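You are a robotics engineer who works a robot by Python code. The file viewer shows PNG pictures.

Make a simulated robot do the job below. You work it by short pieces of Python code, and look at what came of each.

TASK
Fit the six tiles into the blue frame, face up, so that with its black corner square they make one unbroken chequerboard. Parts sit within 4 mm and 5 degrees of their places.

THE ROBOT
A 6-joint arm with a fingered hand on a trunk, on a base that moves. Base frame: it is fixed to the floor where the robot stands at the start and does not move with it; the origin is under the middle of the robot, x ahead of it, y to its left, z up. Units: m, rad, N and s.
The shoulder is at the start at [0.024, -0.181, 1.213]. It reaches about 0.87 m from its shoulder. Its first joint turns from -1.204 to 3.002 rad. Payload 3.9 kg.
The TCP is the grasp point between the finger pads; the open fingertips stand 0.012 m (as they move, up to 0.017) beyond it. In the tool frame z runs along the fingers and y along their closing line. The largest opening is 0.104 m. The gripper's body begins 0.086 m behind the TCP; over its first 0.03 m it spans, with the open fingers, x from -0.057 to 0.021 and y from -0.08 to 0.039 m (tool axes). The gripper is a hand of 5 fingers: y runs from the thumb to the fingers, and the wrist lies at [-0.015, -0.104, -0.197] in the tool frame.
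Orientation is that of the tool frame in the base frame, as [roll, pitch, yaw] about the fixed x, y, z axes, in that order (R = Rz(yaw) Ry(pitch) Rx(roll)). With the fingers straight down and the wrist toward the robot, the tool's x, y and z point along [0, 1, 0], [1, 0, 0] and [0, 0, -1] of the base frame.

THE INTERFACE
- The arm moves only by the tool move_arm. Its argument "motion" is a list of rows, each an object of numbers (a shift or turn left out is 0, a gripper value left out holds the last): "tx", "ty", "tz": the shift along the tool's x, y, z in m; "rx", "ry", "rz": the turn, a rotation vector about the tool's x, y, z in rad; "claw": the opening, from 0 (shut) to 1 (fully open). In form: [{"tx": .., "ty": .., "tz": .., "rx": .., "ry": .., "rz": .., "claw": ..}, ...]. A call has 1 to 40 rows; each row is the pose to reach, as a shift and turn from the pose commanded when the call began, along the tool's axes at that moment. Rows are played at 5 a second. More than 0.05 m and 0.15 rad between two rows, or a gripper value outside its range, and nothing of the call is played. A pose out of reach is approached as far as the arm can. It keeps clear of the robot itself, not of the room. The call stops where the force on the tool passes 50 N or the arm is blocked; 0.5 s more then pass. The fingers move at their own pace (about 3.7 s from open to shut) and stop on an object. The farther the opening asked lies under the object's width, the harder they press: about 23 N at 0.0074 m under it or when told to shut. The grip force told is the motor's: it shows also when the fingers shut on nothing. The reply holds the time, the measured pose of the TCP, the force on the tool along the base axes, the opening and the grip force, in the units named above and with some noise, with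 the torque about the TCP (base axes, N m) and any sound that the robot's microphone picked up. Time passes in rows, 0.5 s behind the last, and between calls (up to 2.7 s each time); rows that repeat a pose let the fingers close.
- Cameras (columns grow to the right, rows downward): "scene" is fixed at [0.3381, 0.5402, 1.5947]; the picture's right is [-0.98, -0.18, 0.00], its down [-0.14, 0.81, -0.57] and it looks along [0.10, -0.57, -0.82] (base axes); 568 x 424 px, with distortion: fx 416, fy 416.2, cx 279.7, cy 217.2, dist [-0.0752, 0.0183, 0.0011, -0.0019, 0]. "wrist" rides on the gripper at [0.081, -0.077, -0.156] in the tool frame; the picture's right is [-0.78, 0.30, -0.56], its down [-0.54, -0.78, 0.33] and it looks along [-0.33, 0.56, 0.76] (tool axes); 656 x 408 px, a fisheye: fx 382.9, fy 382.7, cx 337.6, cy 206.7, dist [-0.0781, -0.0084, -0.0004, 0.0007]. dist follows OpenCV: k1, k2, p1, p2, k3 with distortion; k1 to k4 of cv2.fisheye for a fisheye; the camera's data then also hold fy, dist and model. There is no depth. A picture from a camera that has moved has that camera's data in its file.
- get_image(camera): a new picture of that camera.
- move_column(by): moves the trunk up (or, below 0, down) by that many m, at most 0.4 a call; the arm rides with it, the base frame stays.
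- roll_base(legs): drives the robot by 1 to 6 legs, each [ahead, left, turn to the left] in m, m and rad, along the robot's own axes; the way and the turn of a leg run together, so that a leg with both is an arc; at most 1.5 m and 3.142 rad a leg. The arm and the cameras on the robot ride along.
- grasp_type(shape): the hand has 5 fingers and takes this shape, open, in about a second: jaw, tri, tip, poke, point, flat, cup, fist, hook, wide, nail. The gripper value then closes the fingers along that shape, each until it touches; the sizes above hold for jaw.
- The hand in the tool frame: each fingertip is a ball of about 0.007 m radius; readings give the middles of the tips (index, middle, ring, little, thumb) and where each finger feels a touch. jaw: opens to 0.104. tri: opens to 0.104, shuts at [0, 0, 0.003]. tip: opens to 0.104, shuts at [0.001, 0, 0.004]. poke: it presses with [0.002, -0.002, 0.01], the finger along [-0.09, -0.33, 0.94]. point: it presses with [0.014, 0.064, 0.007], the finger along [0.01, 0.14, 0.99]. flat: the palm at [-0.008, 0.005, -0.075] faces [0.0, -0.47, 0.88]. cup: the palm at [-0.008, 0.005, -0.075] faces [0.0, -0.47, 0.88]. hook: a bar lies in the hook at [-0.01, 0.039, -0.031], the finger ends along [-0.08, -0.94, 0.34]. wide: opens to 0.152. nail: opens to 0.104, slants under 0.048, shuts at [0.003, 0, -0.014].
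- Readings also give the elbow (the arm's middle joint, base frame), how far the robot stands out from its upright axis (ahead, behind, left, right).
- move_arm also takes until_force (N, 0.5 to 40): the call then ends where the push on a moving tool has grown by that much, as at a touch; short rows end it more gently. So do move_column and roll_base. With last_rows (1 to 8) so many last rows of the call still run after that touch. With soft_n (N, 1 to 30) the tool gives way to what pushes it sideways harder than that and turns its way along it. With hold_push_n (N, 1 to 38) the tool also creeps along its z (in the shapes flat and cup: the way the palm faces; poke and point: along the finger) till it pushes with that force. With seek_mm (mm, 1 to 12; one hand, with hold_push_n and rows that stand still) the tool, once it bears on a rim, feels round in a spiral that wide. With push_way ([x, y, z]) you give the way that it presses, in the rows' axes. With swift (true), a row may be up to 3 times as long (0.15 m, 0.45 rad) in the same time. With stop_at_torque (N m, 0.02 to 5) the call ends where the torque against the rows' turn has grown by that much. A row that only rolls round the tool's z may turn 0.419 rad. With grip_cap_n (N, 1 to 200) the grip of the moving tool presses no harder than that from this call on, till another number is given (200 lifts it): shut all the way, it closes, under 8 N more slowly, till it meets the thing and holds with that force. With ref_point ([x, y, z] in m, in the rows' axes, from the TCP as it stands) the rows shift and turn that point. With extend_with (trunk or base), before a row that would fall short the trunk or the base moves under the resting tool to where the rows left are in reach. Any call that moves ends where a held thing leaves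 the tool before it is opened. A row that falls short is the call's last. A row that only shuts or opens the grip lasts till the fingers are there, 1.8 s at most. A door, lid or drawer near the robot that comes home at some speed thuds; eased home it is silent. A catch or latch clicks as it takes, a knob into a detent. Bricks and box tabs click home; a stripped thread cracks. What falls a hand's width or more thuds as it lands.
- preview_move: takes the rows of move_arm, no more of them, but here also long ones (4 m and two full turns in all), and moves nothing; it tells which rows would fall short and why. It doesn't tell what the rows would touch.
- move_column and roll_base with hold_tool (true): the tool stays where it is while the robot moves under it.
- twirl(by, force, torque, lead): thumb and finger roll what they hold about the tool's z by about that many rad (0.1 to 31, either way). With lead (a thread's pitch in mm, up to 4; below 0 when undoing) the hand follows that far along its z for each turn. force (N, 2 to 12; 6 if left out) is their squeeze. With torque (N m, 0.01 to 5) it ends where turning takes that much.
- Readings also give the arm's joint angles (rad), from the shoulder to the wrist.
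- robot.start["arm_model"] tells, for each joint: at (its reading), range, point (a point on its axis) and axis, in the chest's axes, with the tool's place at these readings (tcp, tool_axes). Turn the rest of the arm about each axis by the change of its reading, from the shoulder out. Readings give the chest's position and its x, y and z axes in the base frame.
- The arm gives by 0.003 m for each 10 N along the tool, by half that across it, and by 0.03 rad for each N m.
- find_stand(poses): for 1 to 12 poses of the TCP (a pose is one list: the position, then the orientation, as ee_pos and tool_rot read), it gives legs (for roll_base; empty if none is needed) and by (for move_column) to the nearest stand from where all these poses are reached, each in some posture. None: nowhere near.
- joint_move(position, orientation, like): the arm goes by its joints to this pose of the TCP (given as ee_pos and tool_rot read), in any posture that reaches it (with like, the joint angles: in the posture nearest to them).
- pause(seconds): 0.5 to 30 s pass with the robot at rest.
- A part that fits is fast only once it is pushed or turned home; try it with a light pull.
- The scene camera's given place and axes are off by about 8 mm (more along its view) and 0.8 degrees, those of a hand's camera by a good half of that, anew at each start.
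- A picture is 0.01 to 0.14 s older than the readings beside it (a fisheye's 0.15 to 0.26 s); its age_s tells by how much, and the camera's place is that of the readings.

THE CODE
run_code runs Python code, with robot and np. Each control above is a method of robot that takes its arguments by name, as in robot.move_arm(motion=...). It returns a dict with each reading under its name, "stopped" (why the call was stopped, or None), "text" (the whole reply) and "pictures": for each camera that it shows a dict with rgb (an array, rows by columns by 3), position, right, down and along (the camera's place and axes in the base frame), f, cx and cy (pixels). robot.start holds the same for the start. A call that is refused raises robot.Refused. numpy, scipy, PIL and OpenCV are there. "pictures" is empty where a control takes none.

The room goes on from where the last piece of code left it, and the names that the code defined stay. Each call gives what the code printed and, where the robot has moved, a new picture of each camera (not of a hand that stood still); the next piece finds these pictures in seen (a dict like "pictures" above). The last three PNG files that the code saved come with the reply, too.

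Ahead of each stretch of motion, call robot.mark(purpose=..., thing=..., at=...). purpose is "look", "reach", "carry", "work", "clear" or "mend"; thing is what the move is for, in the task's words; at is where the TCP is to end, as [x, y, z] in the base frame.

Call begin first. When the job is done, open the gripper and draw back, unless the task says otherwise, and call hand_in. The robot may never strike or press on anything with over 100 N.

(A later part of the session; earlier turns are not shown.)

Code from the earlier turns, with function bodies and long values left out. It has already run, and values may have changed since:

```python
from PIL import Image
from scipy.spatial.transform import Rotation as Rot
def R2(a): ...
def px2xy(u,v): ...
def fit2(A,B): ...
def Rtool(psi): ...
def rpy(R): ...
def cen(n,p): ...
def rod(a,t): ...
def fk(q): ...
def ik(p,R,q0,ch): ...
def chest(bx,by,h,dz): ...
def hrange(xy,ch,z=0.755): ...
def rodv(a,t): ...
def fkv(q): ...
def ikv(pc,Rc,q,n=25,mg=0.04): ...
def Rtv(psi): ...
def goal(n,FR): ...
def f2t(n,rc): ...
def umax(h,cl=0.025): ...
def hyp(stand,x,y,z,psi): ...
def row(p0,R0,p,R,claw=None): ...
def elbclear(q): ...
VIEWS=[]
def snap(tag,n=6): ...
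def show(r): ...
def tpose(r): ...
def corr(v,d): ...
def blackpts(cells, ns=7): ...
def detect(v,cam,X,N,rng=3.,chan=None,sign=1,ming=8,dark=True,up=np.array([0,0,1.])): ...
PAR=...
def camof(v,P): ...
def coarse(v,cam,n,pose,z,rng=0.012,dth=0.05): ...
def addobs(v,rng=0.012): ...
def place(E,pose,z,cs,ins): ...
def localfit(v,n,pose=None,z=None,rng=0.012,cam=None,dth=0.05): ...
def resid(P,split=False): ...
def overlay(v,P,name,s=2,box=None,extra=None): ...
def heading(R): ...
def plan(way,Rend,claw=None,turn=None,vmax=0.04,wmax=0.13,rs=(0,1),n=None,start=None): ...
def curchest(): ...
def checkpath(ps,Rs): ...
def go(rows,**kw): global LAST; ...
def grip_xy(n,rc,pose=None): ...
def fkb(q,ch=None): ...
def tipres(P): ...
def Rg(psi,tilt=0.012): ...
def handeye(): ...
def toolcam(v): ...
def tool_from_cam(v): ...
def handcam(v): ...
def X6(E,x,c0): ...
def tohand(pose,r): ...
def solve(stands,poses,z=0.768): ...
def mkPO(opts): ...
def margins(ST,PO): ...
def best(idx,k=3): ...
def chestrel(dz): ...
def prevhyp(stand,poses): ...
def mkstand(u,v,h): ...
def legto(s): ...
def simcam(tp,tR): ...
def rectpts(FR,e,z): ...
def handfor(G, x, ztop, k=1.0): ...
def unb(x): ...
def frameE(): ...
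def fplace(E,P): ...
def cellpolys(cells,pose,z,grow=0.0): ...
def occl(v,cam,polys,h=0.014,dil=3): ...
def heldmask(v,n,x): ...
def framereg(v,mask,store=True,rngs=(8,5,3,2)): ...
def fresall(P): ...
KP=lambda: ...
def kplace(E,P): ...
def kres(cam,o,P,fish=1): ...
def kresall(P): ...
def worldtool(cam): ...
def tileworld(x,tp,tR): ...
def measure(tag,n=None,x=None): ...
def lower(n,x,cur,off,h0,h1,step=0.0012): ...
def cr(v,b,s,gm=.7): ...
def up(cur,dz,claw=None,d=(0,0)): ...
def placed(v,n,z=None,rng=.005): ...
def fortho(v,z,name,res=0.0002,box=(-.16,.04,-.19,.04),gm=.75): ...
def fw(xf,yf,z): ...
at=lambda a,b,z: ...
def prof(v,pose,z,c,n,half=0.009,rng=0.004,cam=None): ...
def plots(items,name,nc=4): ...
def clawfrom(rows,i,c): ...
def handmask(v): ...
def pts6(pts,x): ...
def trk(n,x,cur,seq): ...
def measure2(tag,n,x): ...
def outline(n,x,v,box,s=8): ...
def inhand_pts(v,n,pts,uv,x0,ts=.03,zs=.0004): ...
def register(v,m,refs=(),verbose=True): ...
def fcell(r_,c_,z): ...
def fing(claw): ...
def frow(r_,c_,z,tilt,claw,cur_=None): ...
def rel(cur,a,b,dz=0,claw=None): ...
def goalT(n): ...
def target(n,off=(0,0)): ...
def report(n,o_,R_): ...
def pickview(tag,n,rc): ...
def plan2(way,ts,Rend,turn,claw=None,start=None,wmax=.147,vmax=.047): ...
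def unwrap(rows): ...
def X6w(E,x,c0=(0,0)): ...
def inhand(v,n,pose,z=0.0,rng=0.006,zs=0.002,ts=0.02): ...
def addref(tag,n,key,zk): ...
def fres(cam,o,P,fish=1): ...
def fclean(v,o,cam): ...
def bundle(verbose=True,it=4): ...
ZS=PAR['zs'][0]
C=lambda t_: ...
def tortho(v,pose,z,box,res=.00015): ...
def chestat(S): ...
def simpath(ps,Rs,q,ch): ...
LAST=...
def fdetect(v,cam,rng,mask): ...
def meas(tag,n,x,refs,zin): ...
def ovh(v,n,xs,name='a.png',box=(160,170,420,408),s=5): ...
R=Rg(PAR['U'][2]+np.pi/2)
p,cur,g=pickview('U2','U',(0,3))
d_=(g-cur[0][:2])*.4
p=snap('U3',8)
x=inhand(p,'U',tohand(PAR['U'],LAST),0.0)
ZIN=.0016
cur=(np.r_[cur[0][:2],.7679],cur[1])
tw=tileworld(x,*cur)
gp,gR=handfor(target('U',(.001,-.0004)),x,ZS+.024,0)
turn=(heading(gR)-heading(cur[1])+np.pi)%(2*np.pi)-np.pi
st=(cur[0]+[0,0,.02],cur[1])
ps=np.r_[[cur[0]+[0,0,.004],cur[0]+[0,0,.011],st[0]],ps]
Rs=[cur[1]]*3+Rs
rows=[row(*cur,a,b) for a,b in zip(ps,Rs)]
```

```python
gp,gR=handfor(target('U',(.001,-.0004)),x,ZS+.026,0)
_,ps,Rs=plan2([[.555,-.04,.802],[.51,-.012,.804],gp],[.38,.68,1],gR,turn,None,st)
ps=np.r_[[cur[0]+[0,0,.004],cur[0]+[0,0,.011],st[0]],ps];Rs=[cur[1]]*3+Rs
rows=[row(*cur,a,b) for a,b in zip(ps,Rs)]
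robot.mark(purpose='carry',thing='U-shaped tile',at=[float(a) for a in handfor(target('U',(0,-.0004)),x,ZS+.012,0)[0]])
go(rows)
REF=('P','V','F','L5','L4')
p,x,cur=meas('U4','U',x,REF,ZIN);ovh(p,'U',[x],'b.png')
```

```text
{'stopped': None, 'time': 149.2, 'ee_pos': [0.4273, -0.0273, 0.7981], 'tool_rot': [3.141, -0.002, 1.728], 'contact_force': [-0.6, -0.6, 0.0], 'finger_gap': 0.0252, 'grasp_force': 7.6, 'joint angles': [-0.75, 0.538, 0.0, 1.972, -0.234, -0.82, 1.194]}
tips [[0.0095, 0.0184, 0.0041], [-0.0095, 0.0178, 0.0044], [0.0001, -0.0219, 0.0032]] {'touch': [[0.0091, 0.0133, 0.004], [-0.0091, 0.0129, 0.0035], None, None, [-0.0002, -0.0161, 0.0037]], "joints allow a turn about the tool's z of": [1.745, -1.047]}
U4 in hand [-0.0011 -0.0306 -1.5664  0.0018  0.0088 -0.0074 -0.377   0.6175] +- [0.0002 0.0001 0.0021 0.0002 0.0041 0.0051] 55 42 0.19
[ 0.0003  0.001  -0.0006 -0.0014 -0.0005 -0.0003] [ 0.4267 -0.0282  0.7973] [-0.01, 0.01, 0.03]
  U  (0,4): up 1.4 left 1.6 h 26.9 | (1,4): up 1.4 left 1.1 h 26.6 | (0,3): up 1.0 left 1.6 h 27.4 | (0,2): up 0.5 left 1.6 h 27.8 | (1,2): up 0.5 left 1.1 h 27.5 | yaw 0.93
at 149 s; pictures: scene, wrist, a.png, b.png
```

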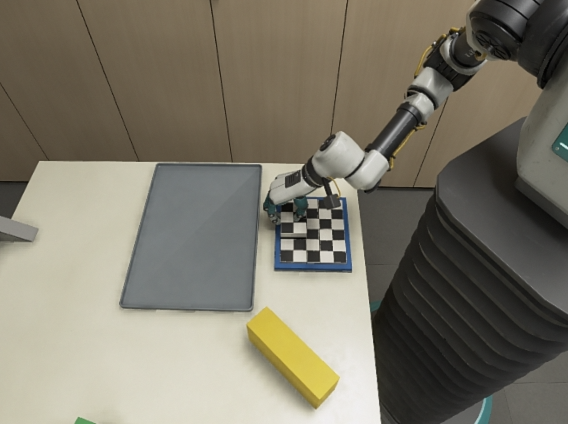

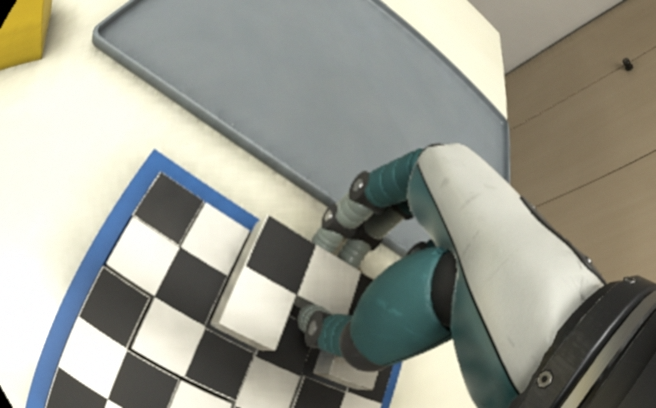

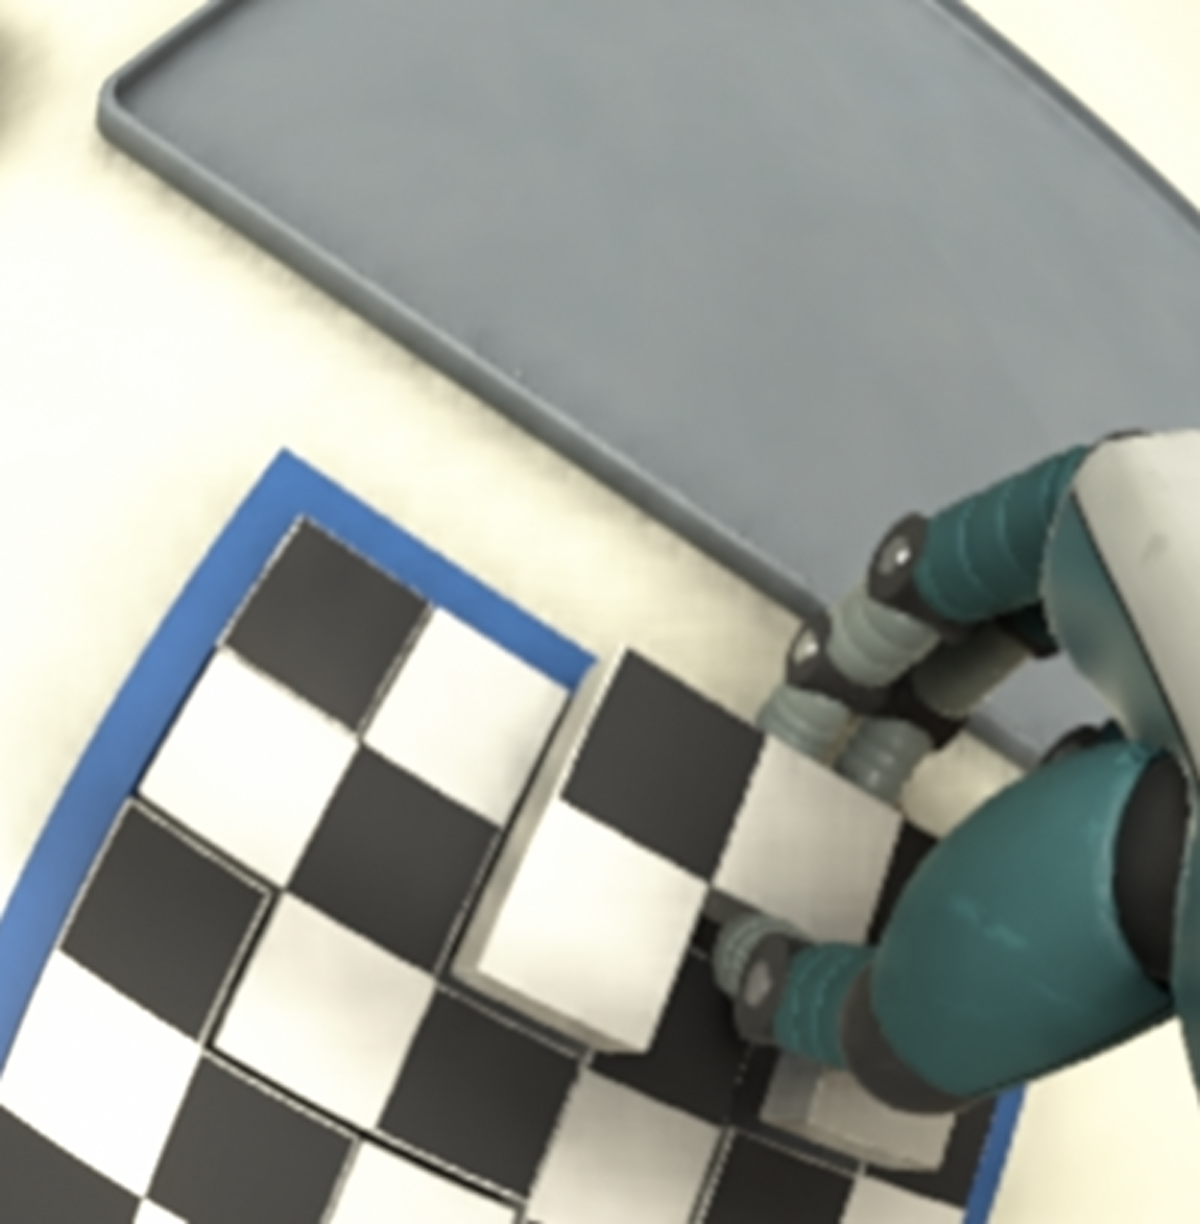

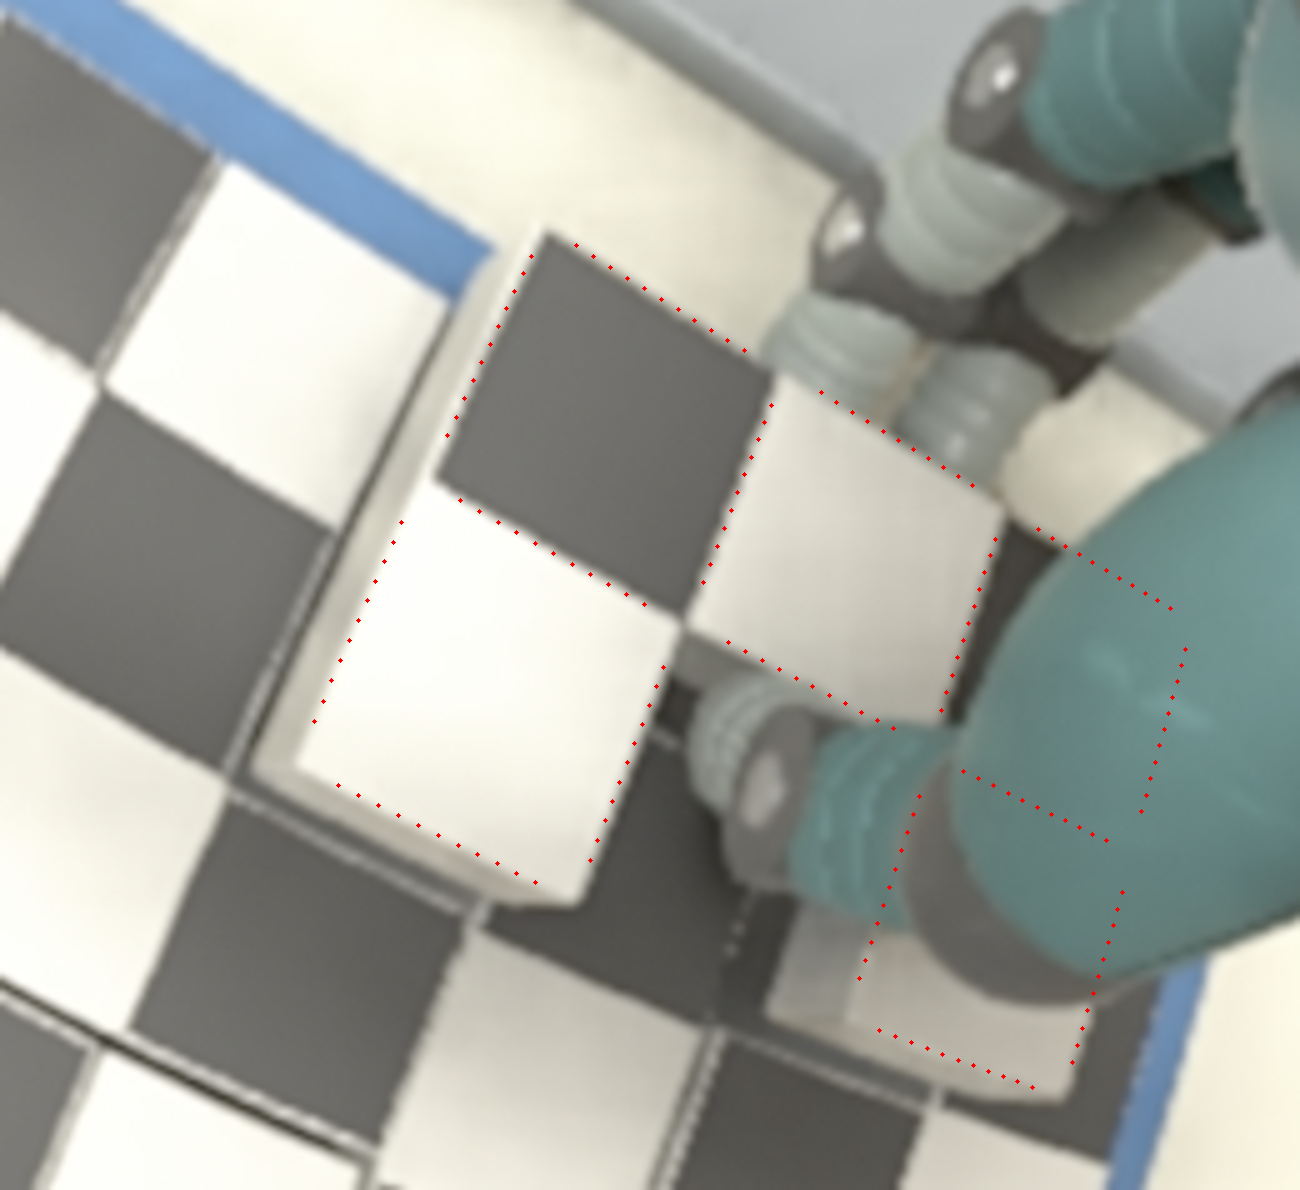

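```python
def poseU(x,a,b,h,pitch):
    G=target('U',(a*1e-3,b*1e-3));tp,tR=handfor(G,x,ZS+h*1e-3);F2=PAR['FR'][2]
    piv=np.r_[grip_xy('U',(0,3),G)+R2(F2)@[-.022,0],ZS+h*1e-3-.016];Q=rod([-np.sin(F2),np.cos(F2),0],pitch)
    return piv+Q@(tp-piv),Q@tR
def cornersU(x,cur):
    o_,R_=tileworld(x,*cur);G=goalT('U');F2=PAR['FR'][2];c=grip_xy('U',(0,3),G);s=''
    for nm,a,b in [('farL',.0144,.0444),('farR',.0144,-.0444),('legL',-.0444,.0444),('legR',-.0444,-.0444)]:
        w0=c+R2(F2)@[a,b];l=R2(-G[2])@(w0-G[:2]);w=o_+R_@np.r_[l,-.016];e=R2(-F2)@(w[:2]-w0)*1e3
        s+='%s up %.1f left %.1f h %.1f | '%(nm,e[0],e[1],(w[2]+.016-ZS)*1e3)
    print('  bottom',s)
for n_ in ['F','V','P']: placed(p,n_,rng=.002)
cornersU(unb(x),cur)
go([row(*cur,*poseU(unb(x),*a)) for a in [(.9,.4,24,.02),(.8,-.3,21.5,.04),(.8,-.4,19.8,.05)]],until_force=3)
p,x,cur=meas('U5','U',x,REF,ZIN);cornersU(unb(x),cur)
```

```text
F edges 88 rms 0.3 free z,tilt [ 0.7716 -0.0217  0.0099]
  F  (2,2): up 0.6 left -0.7 | (2,1): up 0.4 left -0.7 | (1,1): up 0.4 left -0.5 | (1,0): up 0.2 left -0.5 | (0,1): up 0.4 left -0.3 | yaw 0.34
V edges 13 rms 0.1 free z,tilt [ 0.7709 -0.0006  0.0017]
  V  (3,5): up -1.1 left 2.6 | (3,4): up -1.3 left 2.6 | (3,3): up -1.6 left 2.6 | (2,3): up -1.6 left 2.8 | (1,3): up -1.6 left 3.0 | yaw 0.4
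P edges 93 rms 0.12 free z,tilt [ 0.7721 -0.0101  0.0082]
  P  (2,0): up -0.6 left 0.4 | (3,0): up -0.6 left 0.4 | (4,0): up -0.6 left 0.4 | (3,1): up -0.6 left 0.4 | (4,1): up -0.6 left 0.4 | yaw 0.05
  bottom farL up 0.4 left 2.1 h 28.2 | farR up 1.8 left 2.1 h 26.8 | legL up 0.4 left 1.1 h 27.5 | legR up 1.9 left 1.1 h 26.2 | 
{'stopped': None, 'time': 150.2, 'ee_pos': [0.4266, -0.0305, 0.7879], 'tool_rot': [-3.083, 0.018, 1.706], 'contact_force': [0.3, 0.9, -0.7], 'finger_gap': 0.0252, 'grasp_force': 7.8, 'joint angles': [-0.707, 0.524, 0.0, 1.958, -0.159, -0.888, 1.124]}
tips [[0.0095, 0.0184, 0.0041], [-0.0095, 0.0178, 0.0044], [0.0001, -0.0219, 0.0032]] {'touch': [[0.0095, 0.0122, 0.0037], [-0.0092, 0.0132, 0.0044], None, None, [-0.0005, -0.0163, 0.003]], "joints allow a turn about the tool's z of": [1.745, -1.047]}
U5 in hand [-0.0011 -0.0306 -1.5666  0.0018  0.0092 -0.0059 -0.3611  0.5359] +- [0.0002 0.0001 0.0022 0.0002 0.0042 0.0053] 55 40 0.2
[ 0.0008 -0.0013 -0.0001 -0.0001 -0.0003  0.0001] [ 0.4284 -0.03    0.7889] [0.0, 0.01, 0.03]
  U  (0,4): up 2.3 left -0.4 h 19.1 | (1,4): up 2.3 left -0.2 h 20.5 | (0,3): up 2.5 left -0.4 h 19.0 | (0,2): up 2.6 left -0.4 h 18.8 | (1,2): up 2.7 left -0.2 h 20.2 | yaw -0.32
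  bottom farL up 2.0 left -0.6 h 18.1 | farR up 1.5 left -0.6 h 18.5 | legL up 2.0 left -0.2 h 20.8 | legR up 1.5 left -0.2 h 21.3 |
at 150 s; pictures: scene, wrist, a.png
```

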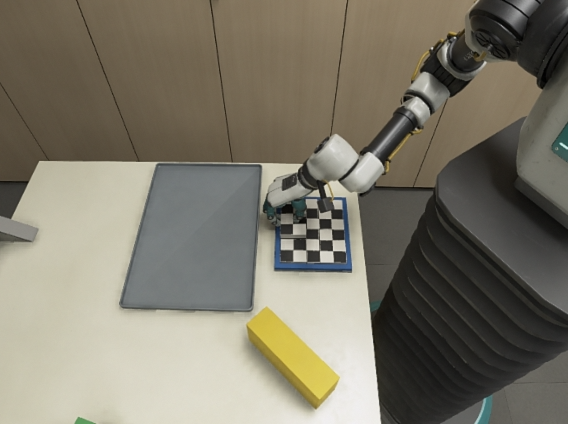

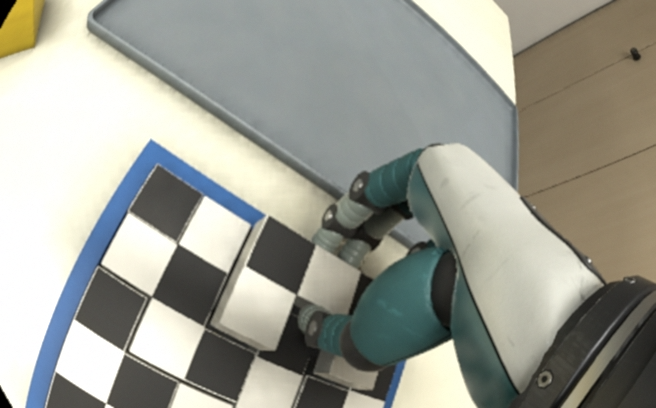

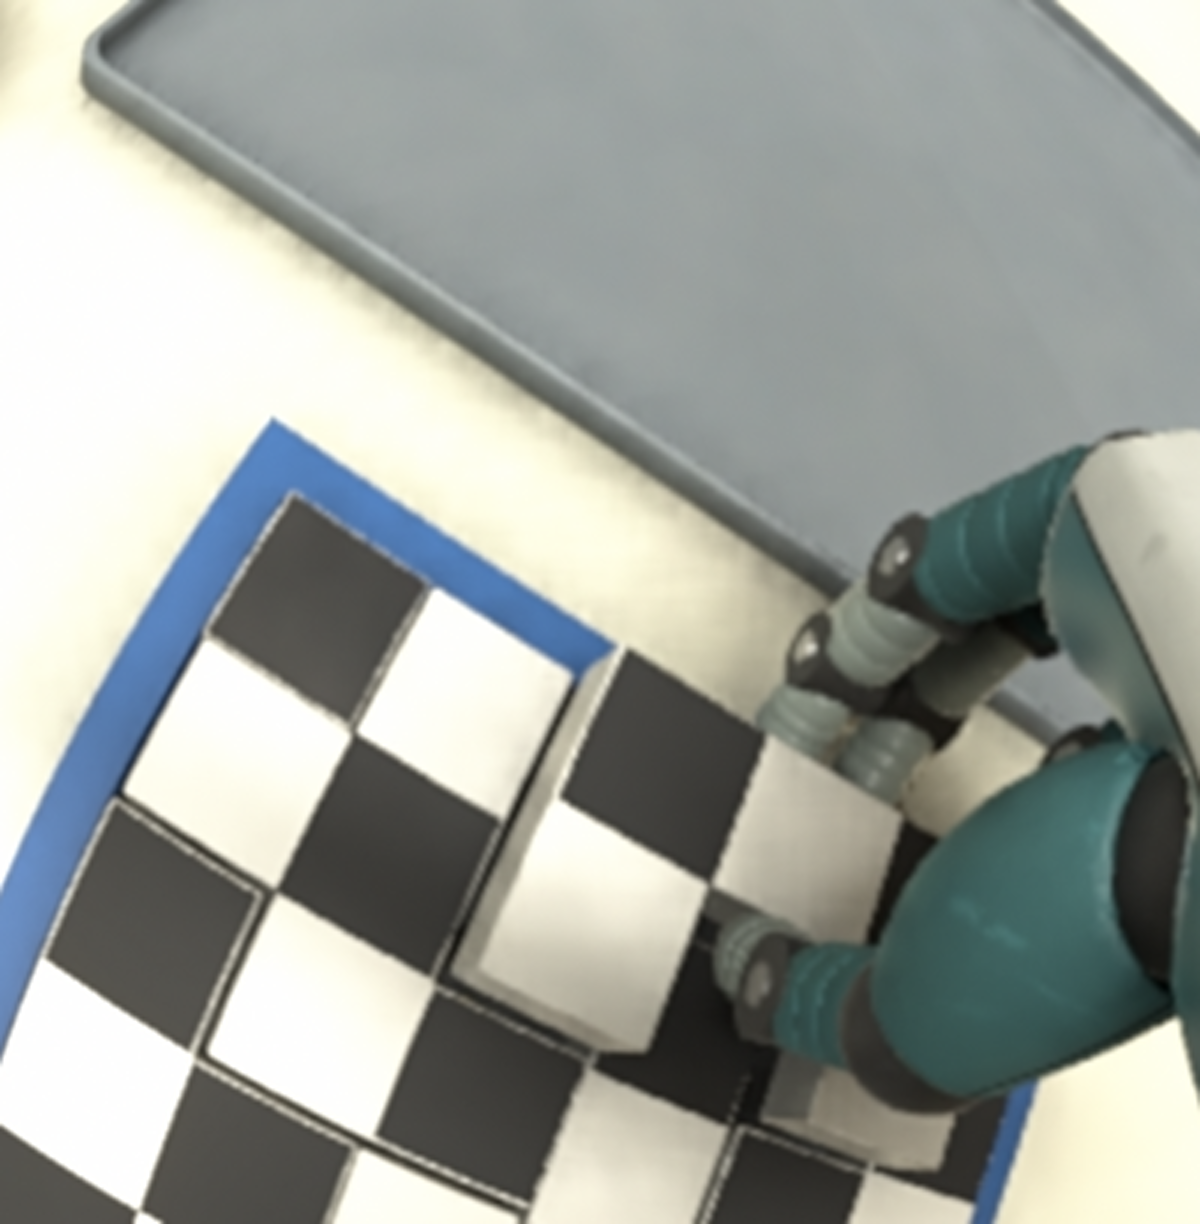

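```python
go([row(*cur,*poseU(unb(x),*a)) for a in [(1.5,-.35,17.8,.048),(1.2,-.35,15.8,.048),(.8,-.35,13.8,.048)]],until_force=2.5)
p,x,cur=meas('U6','U',x,REF,ZIN);cornersU(unb(x),cur)
```

```text
{'stopped': None, 'time': 151.1, 'ee_pos': [0.4253, -0.0301, 0.7818], 'tool_rot': [-3.084, 0.008, 1.715], 'contact_force': [0.3, 0.5, -0.8], 'finger_gap': 0.0252, 'grasp_force': 7.9, 'joint angles': [-0.705, 0.517, 0.0, 1.941, -0.159, -0.859, 1.117]}
tips [[0.0095, 0.0184, 0.0041], [-0.0095, 0.0178, 0.0044], [0.0001, -0.0219, 0.0032]] {'touch': [[0.0086, 0.0137, 0.0042], [-0.0097, 0.0128, 0.004], None, None, [0.0002, -0.0175, 0.0032]], "joints allow a turn about the tool's z of": [1.745, -2.967]}
U6 in hand [-0.0014 -0.0307 -1.5701  0.0016  0.0079  0.0063 -0.4477  0.4926] +- [0.0002 0.0001 0.0022 0.0002 0.0041 0.0059] 54 45 0.18
[ 0.0016 -0.0005 -0.     -0.0005 -0.     -0.0001] [ 0.4269 -0.0305  0.7835] [0.01, 0.01, -0.03]
  U  (0,4): up 0.7 left -0.7 h 13.4 | (1,4): up 0.7 left -0.7 h 15.2 | (0,3): up 0.7 left -0.7 h 13.5 | (0,2): up 0.7 left -0.7 h 13.6 | (1,2): up 0.8 left -0.7 h 15.4 | yaw -0.05
  bottom farL up -0.2 left -0.7 h 12.8 | farR up -0.3 left -0.7 h 12.5 | legL up -0.1 left -0.6 h 16.3 | legR up -0.2 left -0.6 h 16.0 |
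at 151 s; pictures: scene, wrist, a.png
```

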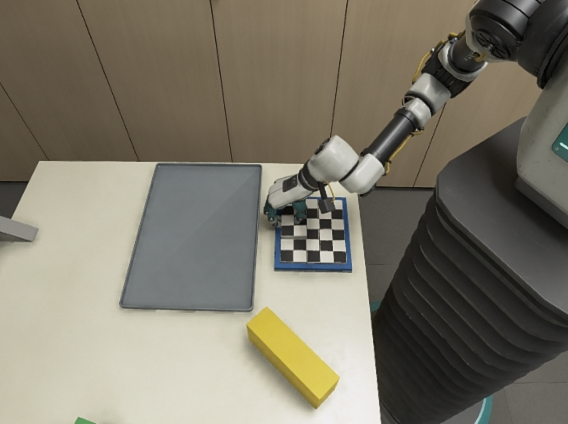

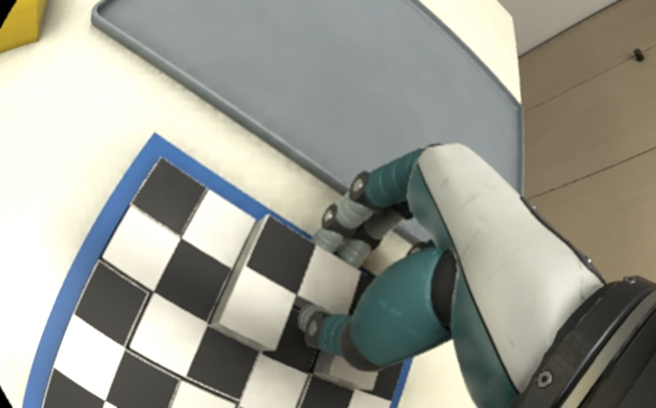

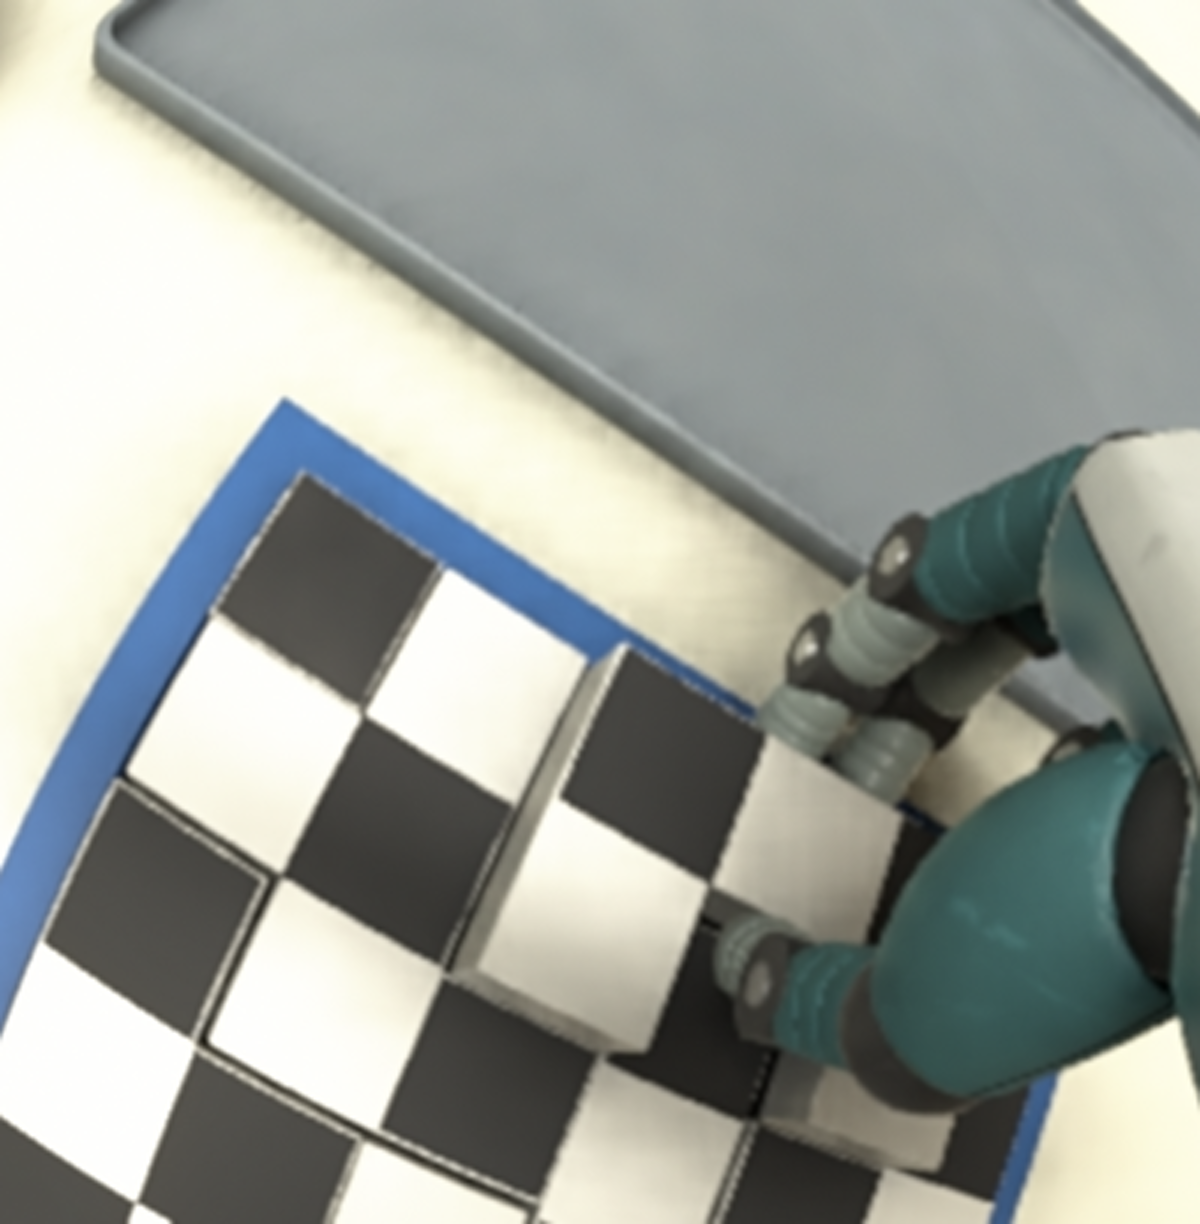

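```python
a=VIEWS[-2]['rgb'];b=p['rgb']
im=np.concatenate([a[290:400,195:395],b[290:400,195:395]],0)
im=(np.clip(im/255.,0,1)**.6*255).astype(np.uint8)
Image.fromarray(im).resize((200*6,220*6),Image.BICUBIC).save('a.png')
```

```text
at 151 s; pictures: a.png
```

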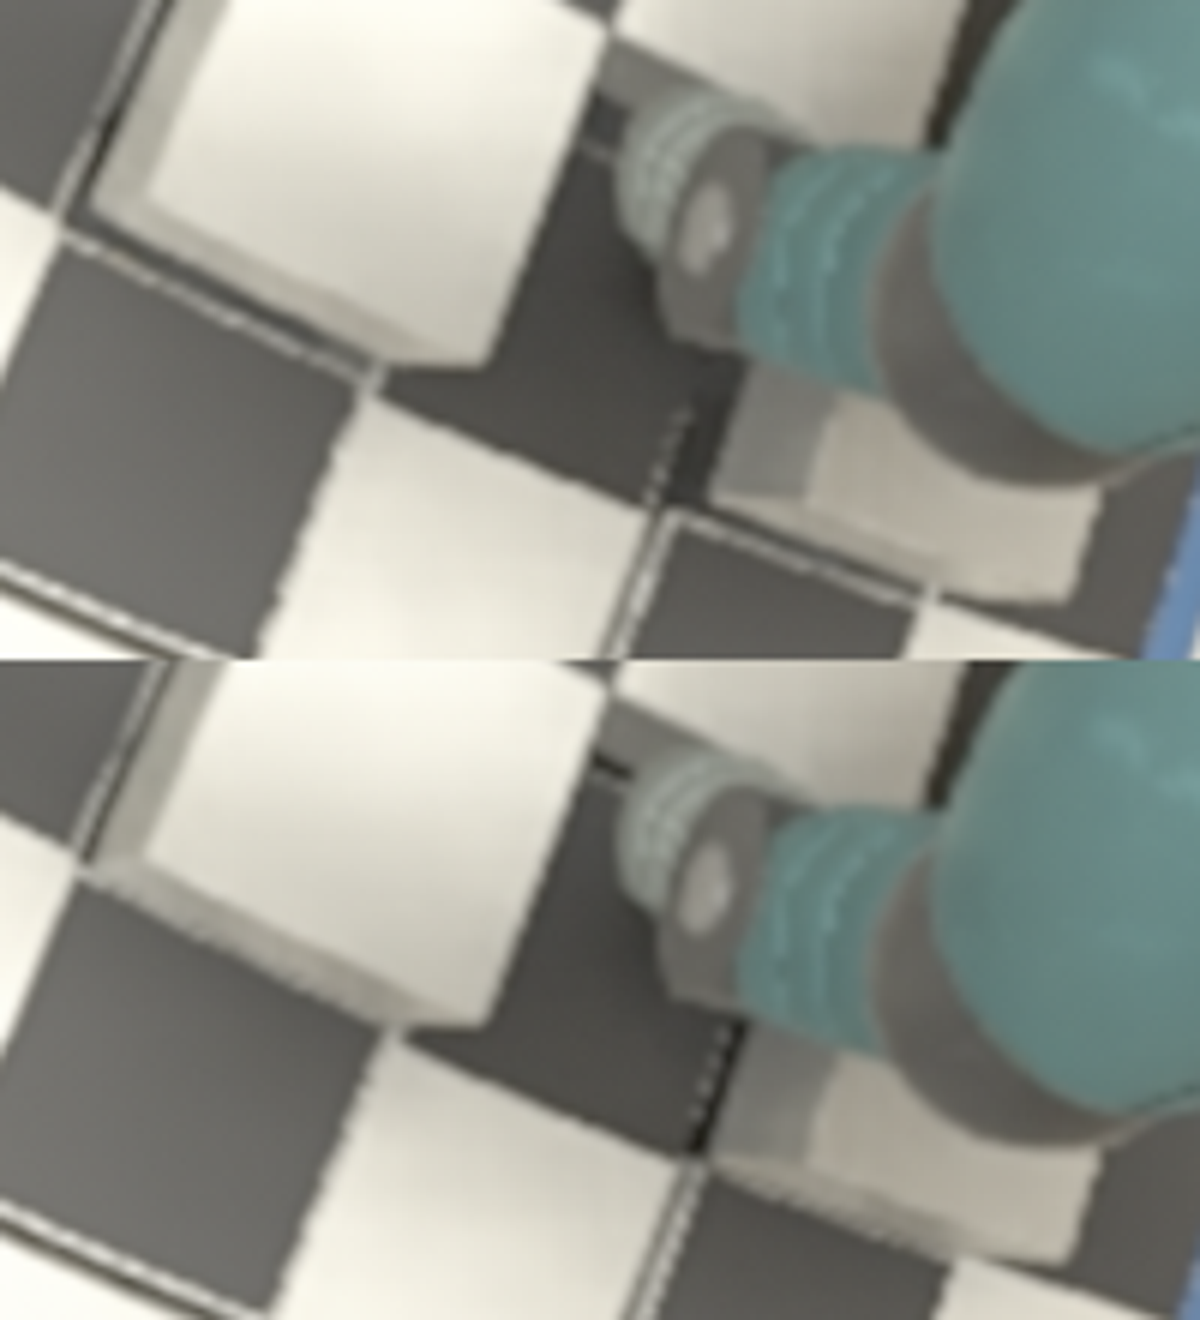

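```python
xx=unb(x);xx[5]-=.008
go([row(*cur,*poseU(xx,*a)) for a in [(.6,-.5,14.3,.04),(.6,-.45,13.3,.025),(.5,-.45,12.6,.02)]],until_force=2.5)
p,x,cur=meas('U7','U',x,REF,ZIN);cornersU(unb(x),cur)
```

```text
{'stopped': "stopped in row 3: the force on the tool changed by as much as was asked; the commanded pose now lies on the row's line, as far along as the tool got", 'time': 152.3, 'ee_pos': [0.4263, -0.0298, 0.7833], 'tool_rot': [-3.097, 0.014, 1.716], 'contact_force': [0.5, -0.3, -0.1], 'finger_gap': 0.0251, 'grasp_force': 8.0, 'joint angles': [-0.703, 0.508, 0.0, 1.936, -0.182, -0.855, 1.119]}
tips [[0.0095, 0.0184, 0.0041], [-0.0095, 0.0178, 0.0044], [-0.0007, -0.0222, 0.004]] {'touch': [[0.0094, 0.0125, 0.0039], [-0.0087, 0.0128, 0.0048], None, None, [0.0, -0.018, 0.0033]], "joints allow a turn about the tool's z of": [1.745, -2.967], 'stopped in row 3': "the force on the tool changed by as much as was asked; the commanded pose now lies on the row's line, as far along as the tool got"}
U7 in hand [-0.0012 -0.0308 -1.5613  0.0016  0.0094  0.0089 -0.45    0.4798] +- [0.0002 0.0001 0.0022 0.0002 0.0041 0.0058] 54 44 0.15
[-0.0002  0.0004  0.0003 -0.     -0.0011 -0.0007] [ 0.4274 -0.0296  0.7828] [0.02, 0.0, -0.02]
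  U  (0,4): up 1.6 left -0.1 h 12.7 | (1,4): up 1.6 left -0.3 h 14.2 | (0,3): up 1.3 left -0.1 h 12.7 | (0,2): up 1.0 left -0.1 h 12.7 | (1,2): up 1.1 left -0.3 h 14.2 | yaw 0.5
  bottom farL up 0.1 left 0.0 h 11.9 | farR up 0.9 left 0.0 h 12.1 | legL up 0.2 left -0.5 h 14.9 | legR up 0.9 left -0.5 h 15.0 |
at 152 s; pictures: scene, wrist, a.png
```

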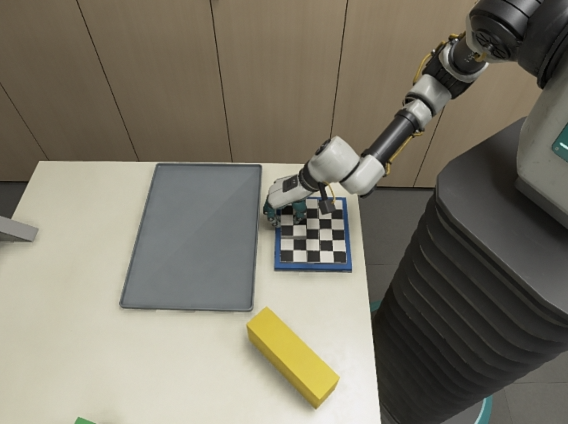

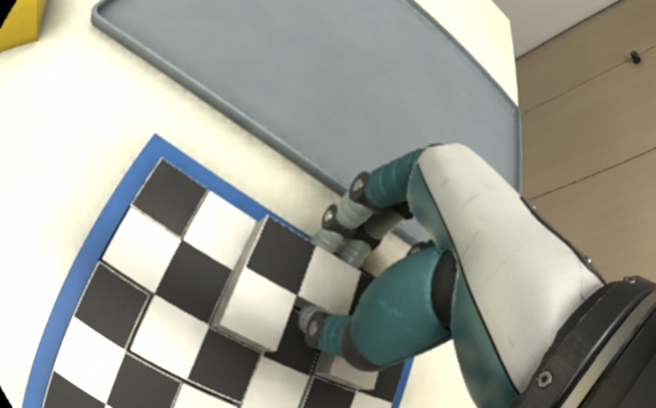

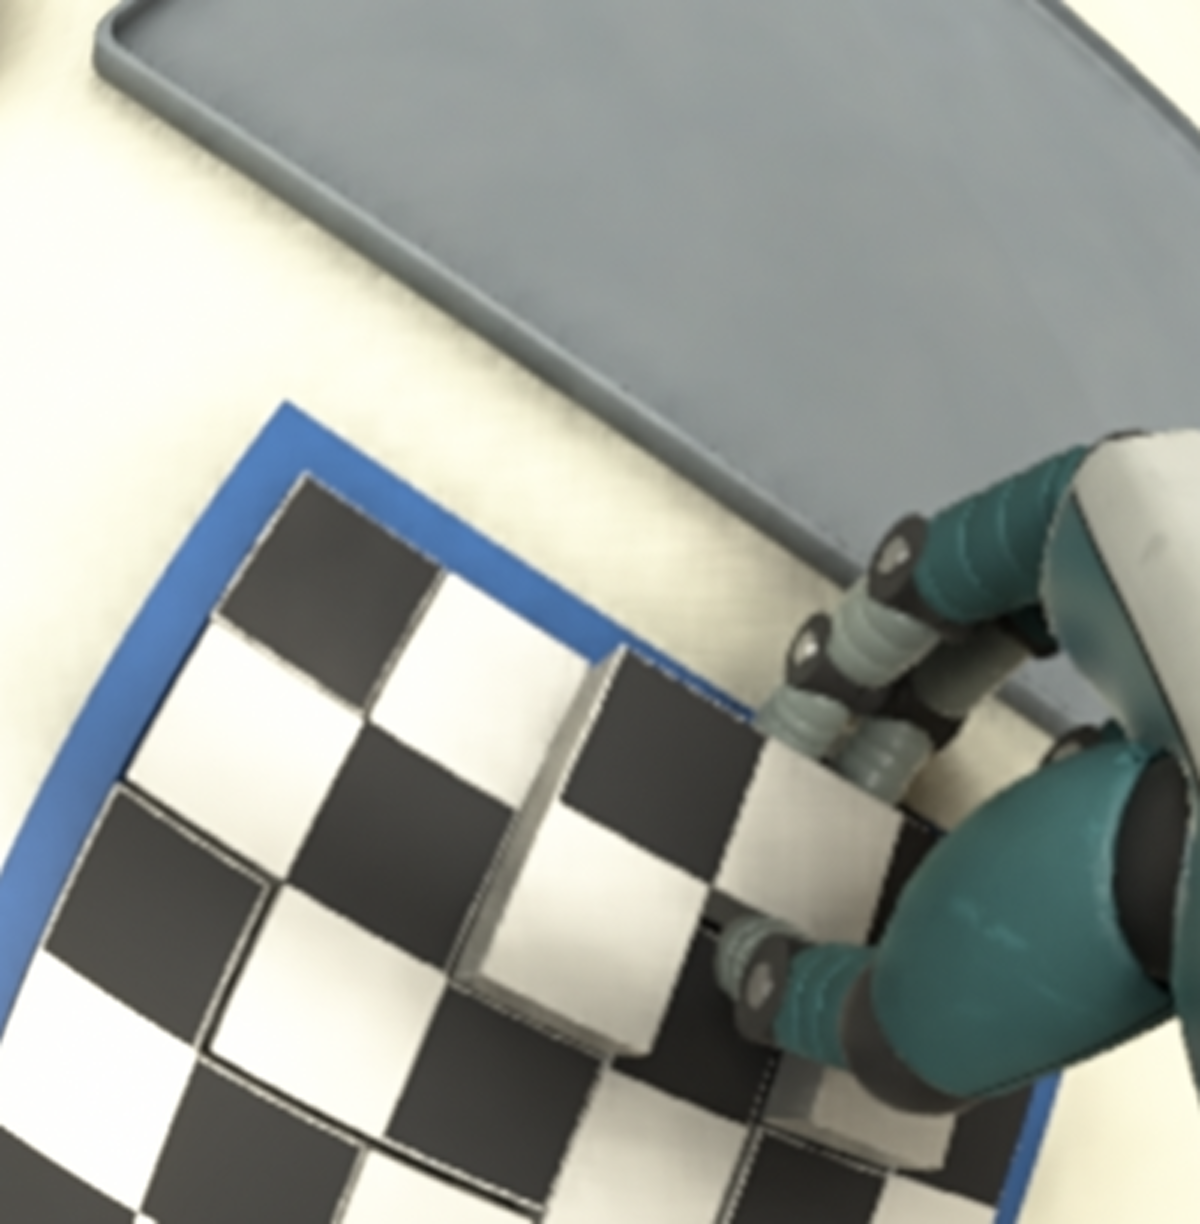

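```python
xx=unb(x)
go([row(*cur,*poseU(xx,*a)) for a in [(.4,-.35,13.9,.03),(.1,-.4,13.9,.015),(-.7,-.4,13.9,.015),(-1.4,-.4,13.9,.015)]],until_force=3)
p,x,cur=meas('U8','U',x,('P','L5','V'),ZIN);cornersU(unb(x),cur);placed(p,'F',rng=.002);None
```

```text
{'stopped': None, 'time': 153.5, 'ee_pos': [0.4248, -0.031, 0.7849], 'tool_rot': [-3.14, 0.013, 1.71], 'contact_force': [0.1, 0.5, 0.5], 'finger_gap': 0.0251, 'grasp_force': 7.9, 'joint angles': [-0.721, 0.485, 0.0, 1.927, -0.262, -0.813, 1.169]}
tips [[0.0095, 0.0184, 0.0041], [-0.0095, 0.0178, 0.0044], [-0.0007, -0.0222, 0.004]] {'touch': [[0.0096, 0.0127, 0.0037], [-0.0087, 0.0127, 0.0043], None, None, [0.0004, -0.0173, 0.0041]], "joints allow a turn about the tool's z of": [1.745, -1.047]}
U8 in hand [-0.0011 -0.0308 -1.5619  0.0016  0.0143  0.01   -0.474   0.5233] +- [0.0002 0.0001 0.0021 0.0002 0.0041 0.0059] 54 45 0.17
[ 0.0001 -0.0005 -0.0007 -0.0001 -0.0004  0.    ] [ 0.4257 -0.0294  0.7838] [0.0, 0.05, 0.02]
  U  (0,4): up -0.2 left 0.3 h 13.5 | (1,4): up -0.2 left 0.2 h 13.7 | (0,3): up -0.3 left 0.3 h 13.7 | (0,2): up -0.3 left 0.3 h 13.9 | (1,2): up -0.3 left 0.2 h 14.2 | yaw 0.15
  bottom farL up -0.5 left 0.4 h 13.9 | farR up -0.3 left 0.5 h 13.2 | legL up -0.5 left 0.3 h 14.4 | legR up -0.3 left 0.3 h 13.7 | 
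F edges 66 rms 0.33 free z,tilt [ 0.7711 -0.0447 -0.0142]
  F  (2,2): up 0.4 left -0.6 | (2,1): up 0.3 left -0.6 | (1,1): up 0.3 left -0.5 | (1,0): up 0.1 left -0.5 | (0,1): up 0.3 left -0.4 | yaw 0.27
at 154 s; pictures: scene, wrist, a.png
```

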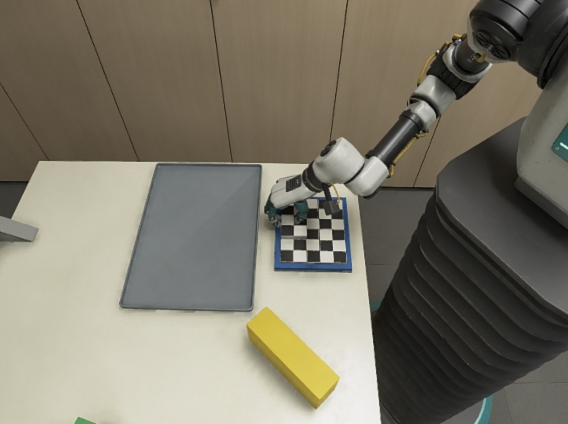

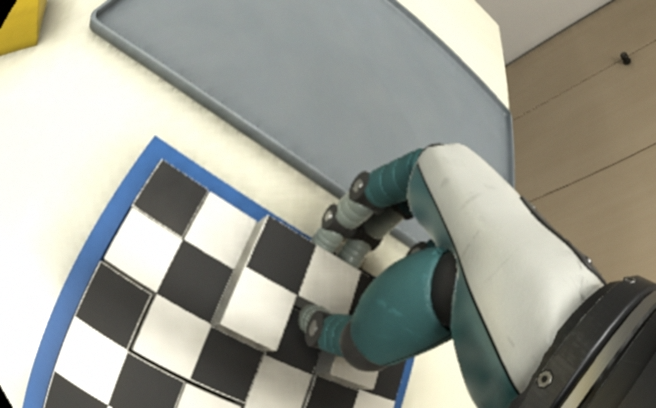

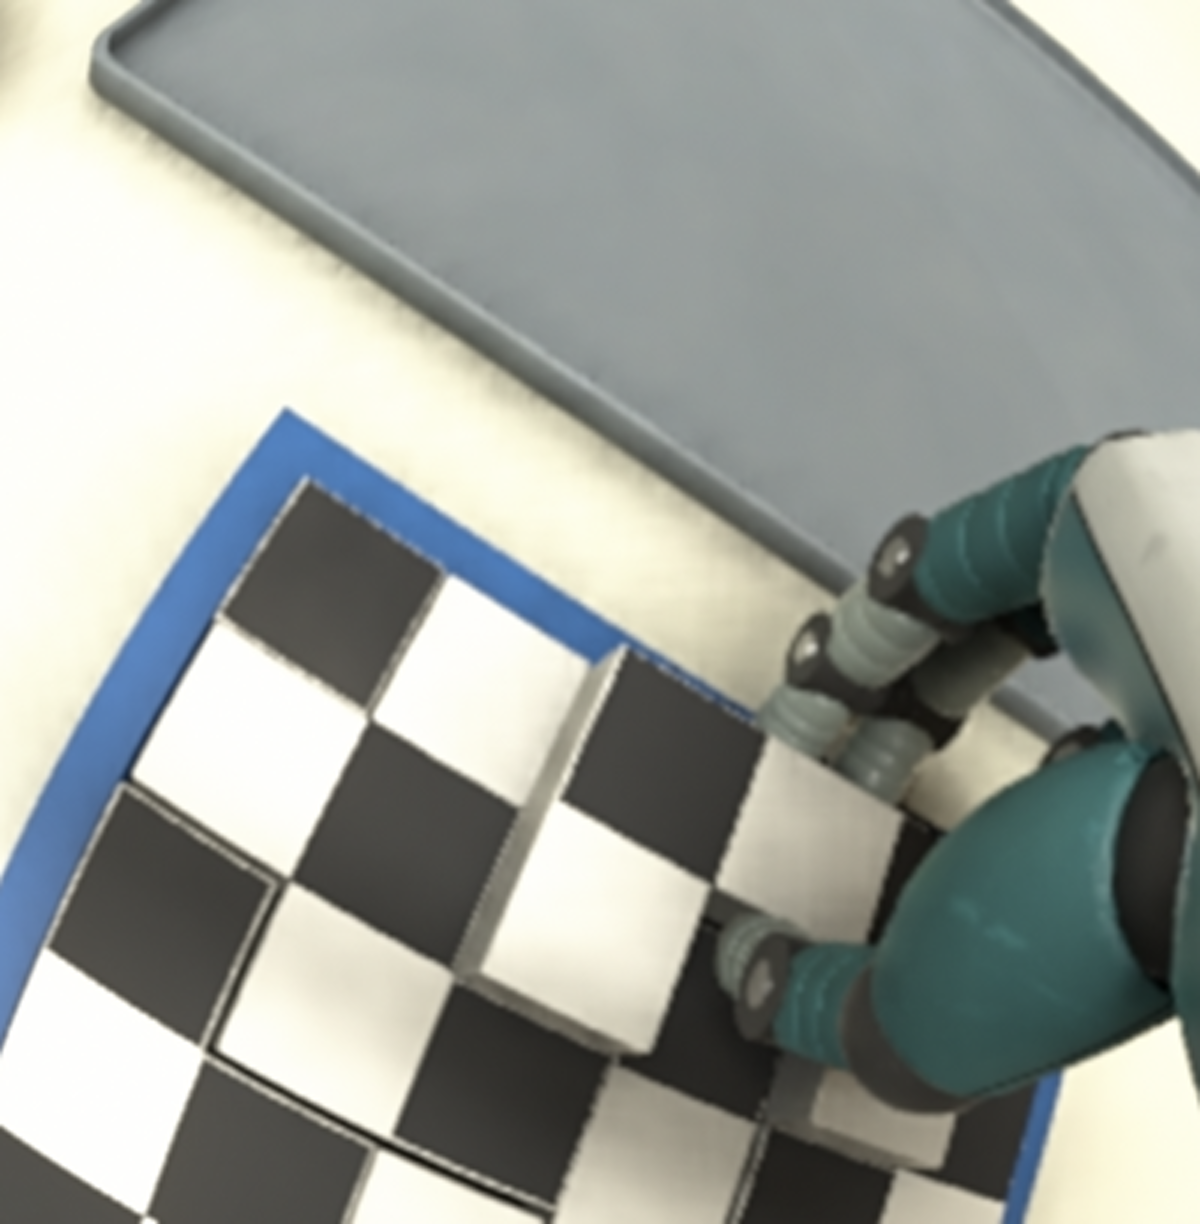

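```python
go([rel(cur,-.7,-.1,-.2),rel(cur,-1.3,-.2,-.4)],until_force=3)
p,x,cur=meas('U9','U',x,('P','L5','V'),ZIN);cornersU(unb(x),cur);placed(p,'F',rng=.002);None
```

```text
{'stopped': None, 'time': 154.1, 'ee_pos': [0.4249, -0.0295, 0.7833], 'tool_rot': [-3.14, 0.013, 1.71], 'contact_force': [0.4, 0.5, 0.3], 'finger_gap': 0.0258, 'grasp_force': 7.8, 'joint angles': [-0.724, 0.485, 0.0, 1.929, -0.265, -0.812, 1.171]}
tips [[0.0095, 0.0184, 0.0041], [-0.0098, 0.0196, 0.0041], [0.0007, -0.021, 0.0019]] {'touch': [[0.009, 0.0134, 0.0046], [-0.0088, 0.0132, 0.0045], None, None, [0.0004, -0.0155, 0.0037]], "joints allow a turn about the tool's z of": [1.745, -1.047]}
U9 in hand [-0.001  -0.0308 -1.5664  0.0017  0.013   0.0227 -0.4542  0.5469] +- [0.0002 0.0001 0.002  0.0002 0.0042 0.0055] 53 47 0.18
[ 0.0007 -0.0014  0.0004 -0.0008  0.0005  0.001 ] [ 0.4253 -0.0297  0.7836] [-0.02, 0.0, 0.02]
  U  (0,4): up -0.5 left 0.1 h 13.4 | (1,4): up -0.5 left 0.2 h 13.9 | (0,3): up -0.5 left 0.1 h 13.6 | (0,2): up -0.4 left 0.1 h 13.8 | (1,2): up -0.4 left 0.2 h 14.3 | yaw -0.07
  bottom farL up -0.7 left 0.2 h 13.6 | farR up -0.8 left 0.2 h 13.0 | legL up -0.7 left 0.3 h 14.7 | legR up -0.8 left 0.3 h 14.1 | 
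F edges 66 rms 0.29 free z,tilt [ 0.7714 -0.0313 -0.0072]
  F  (2,2): up 0.4 left -0.7 | (2,1): up 0.2 left -0.7 | (1,1): up 0.2 left -0.5 | (1,0): up 0.1 left -0.5 | (0,1): up 0.2 left -0.3 | yaw 0.33
at 154 s; pictures: scene, wrist, a.png
```

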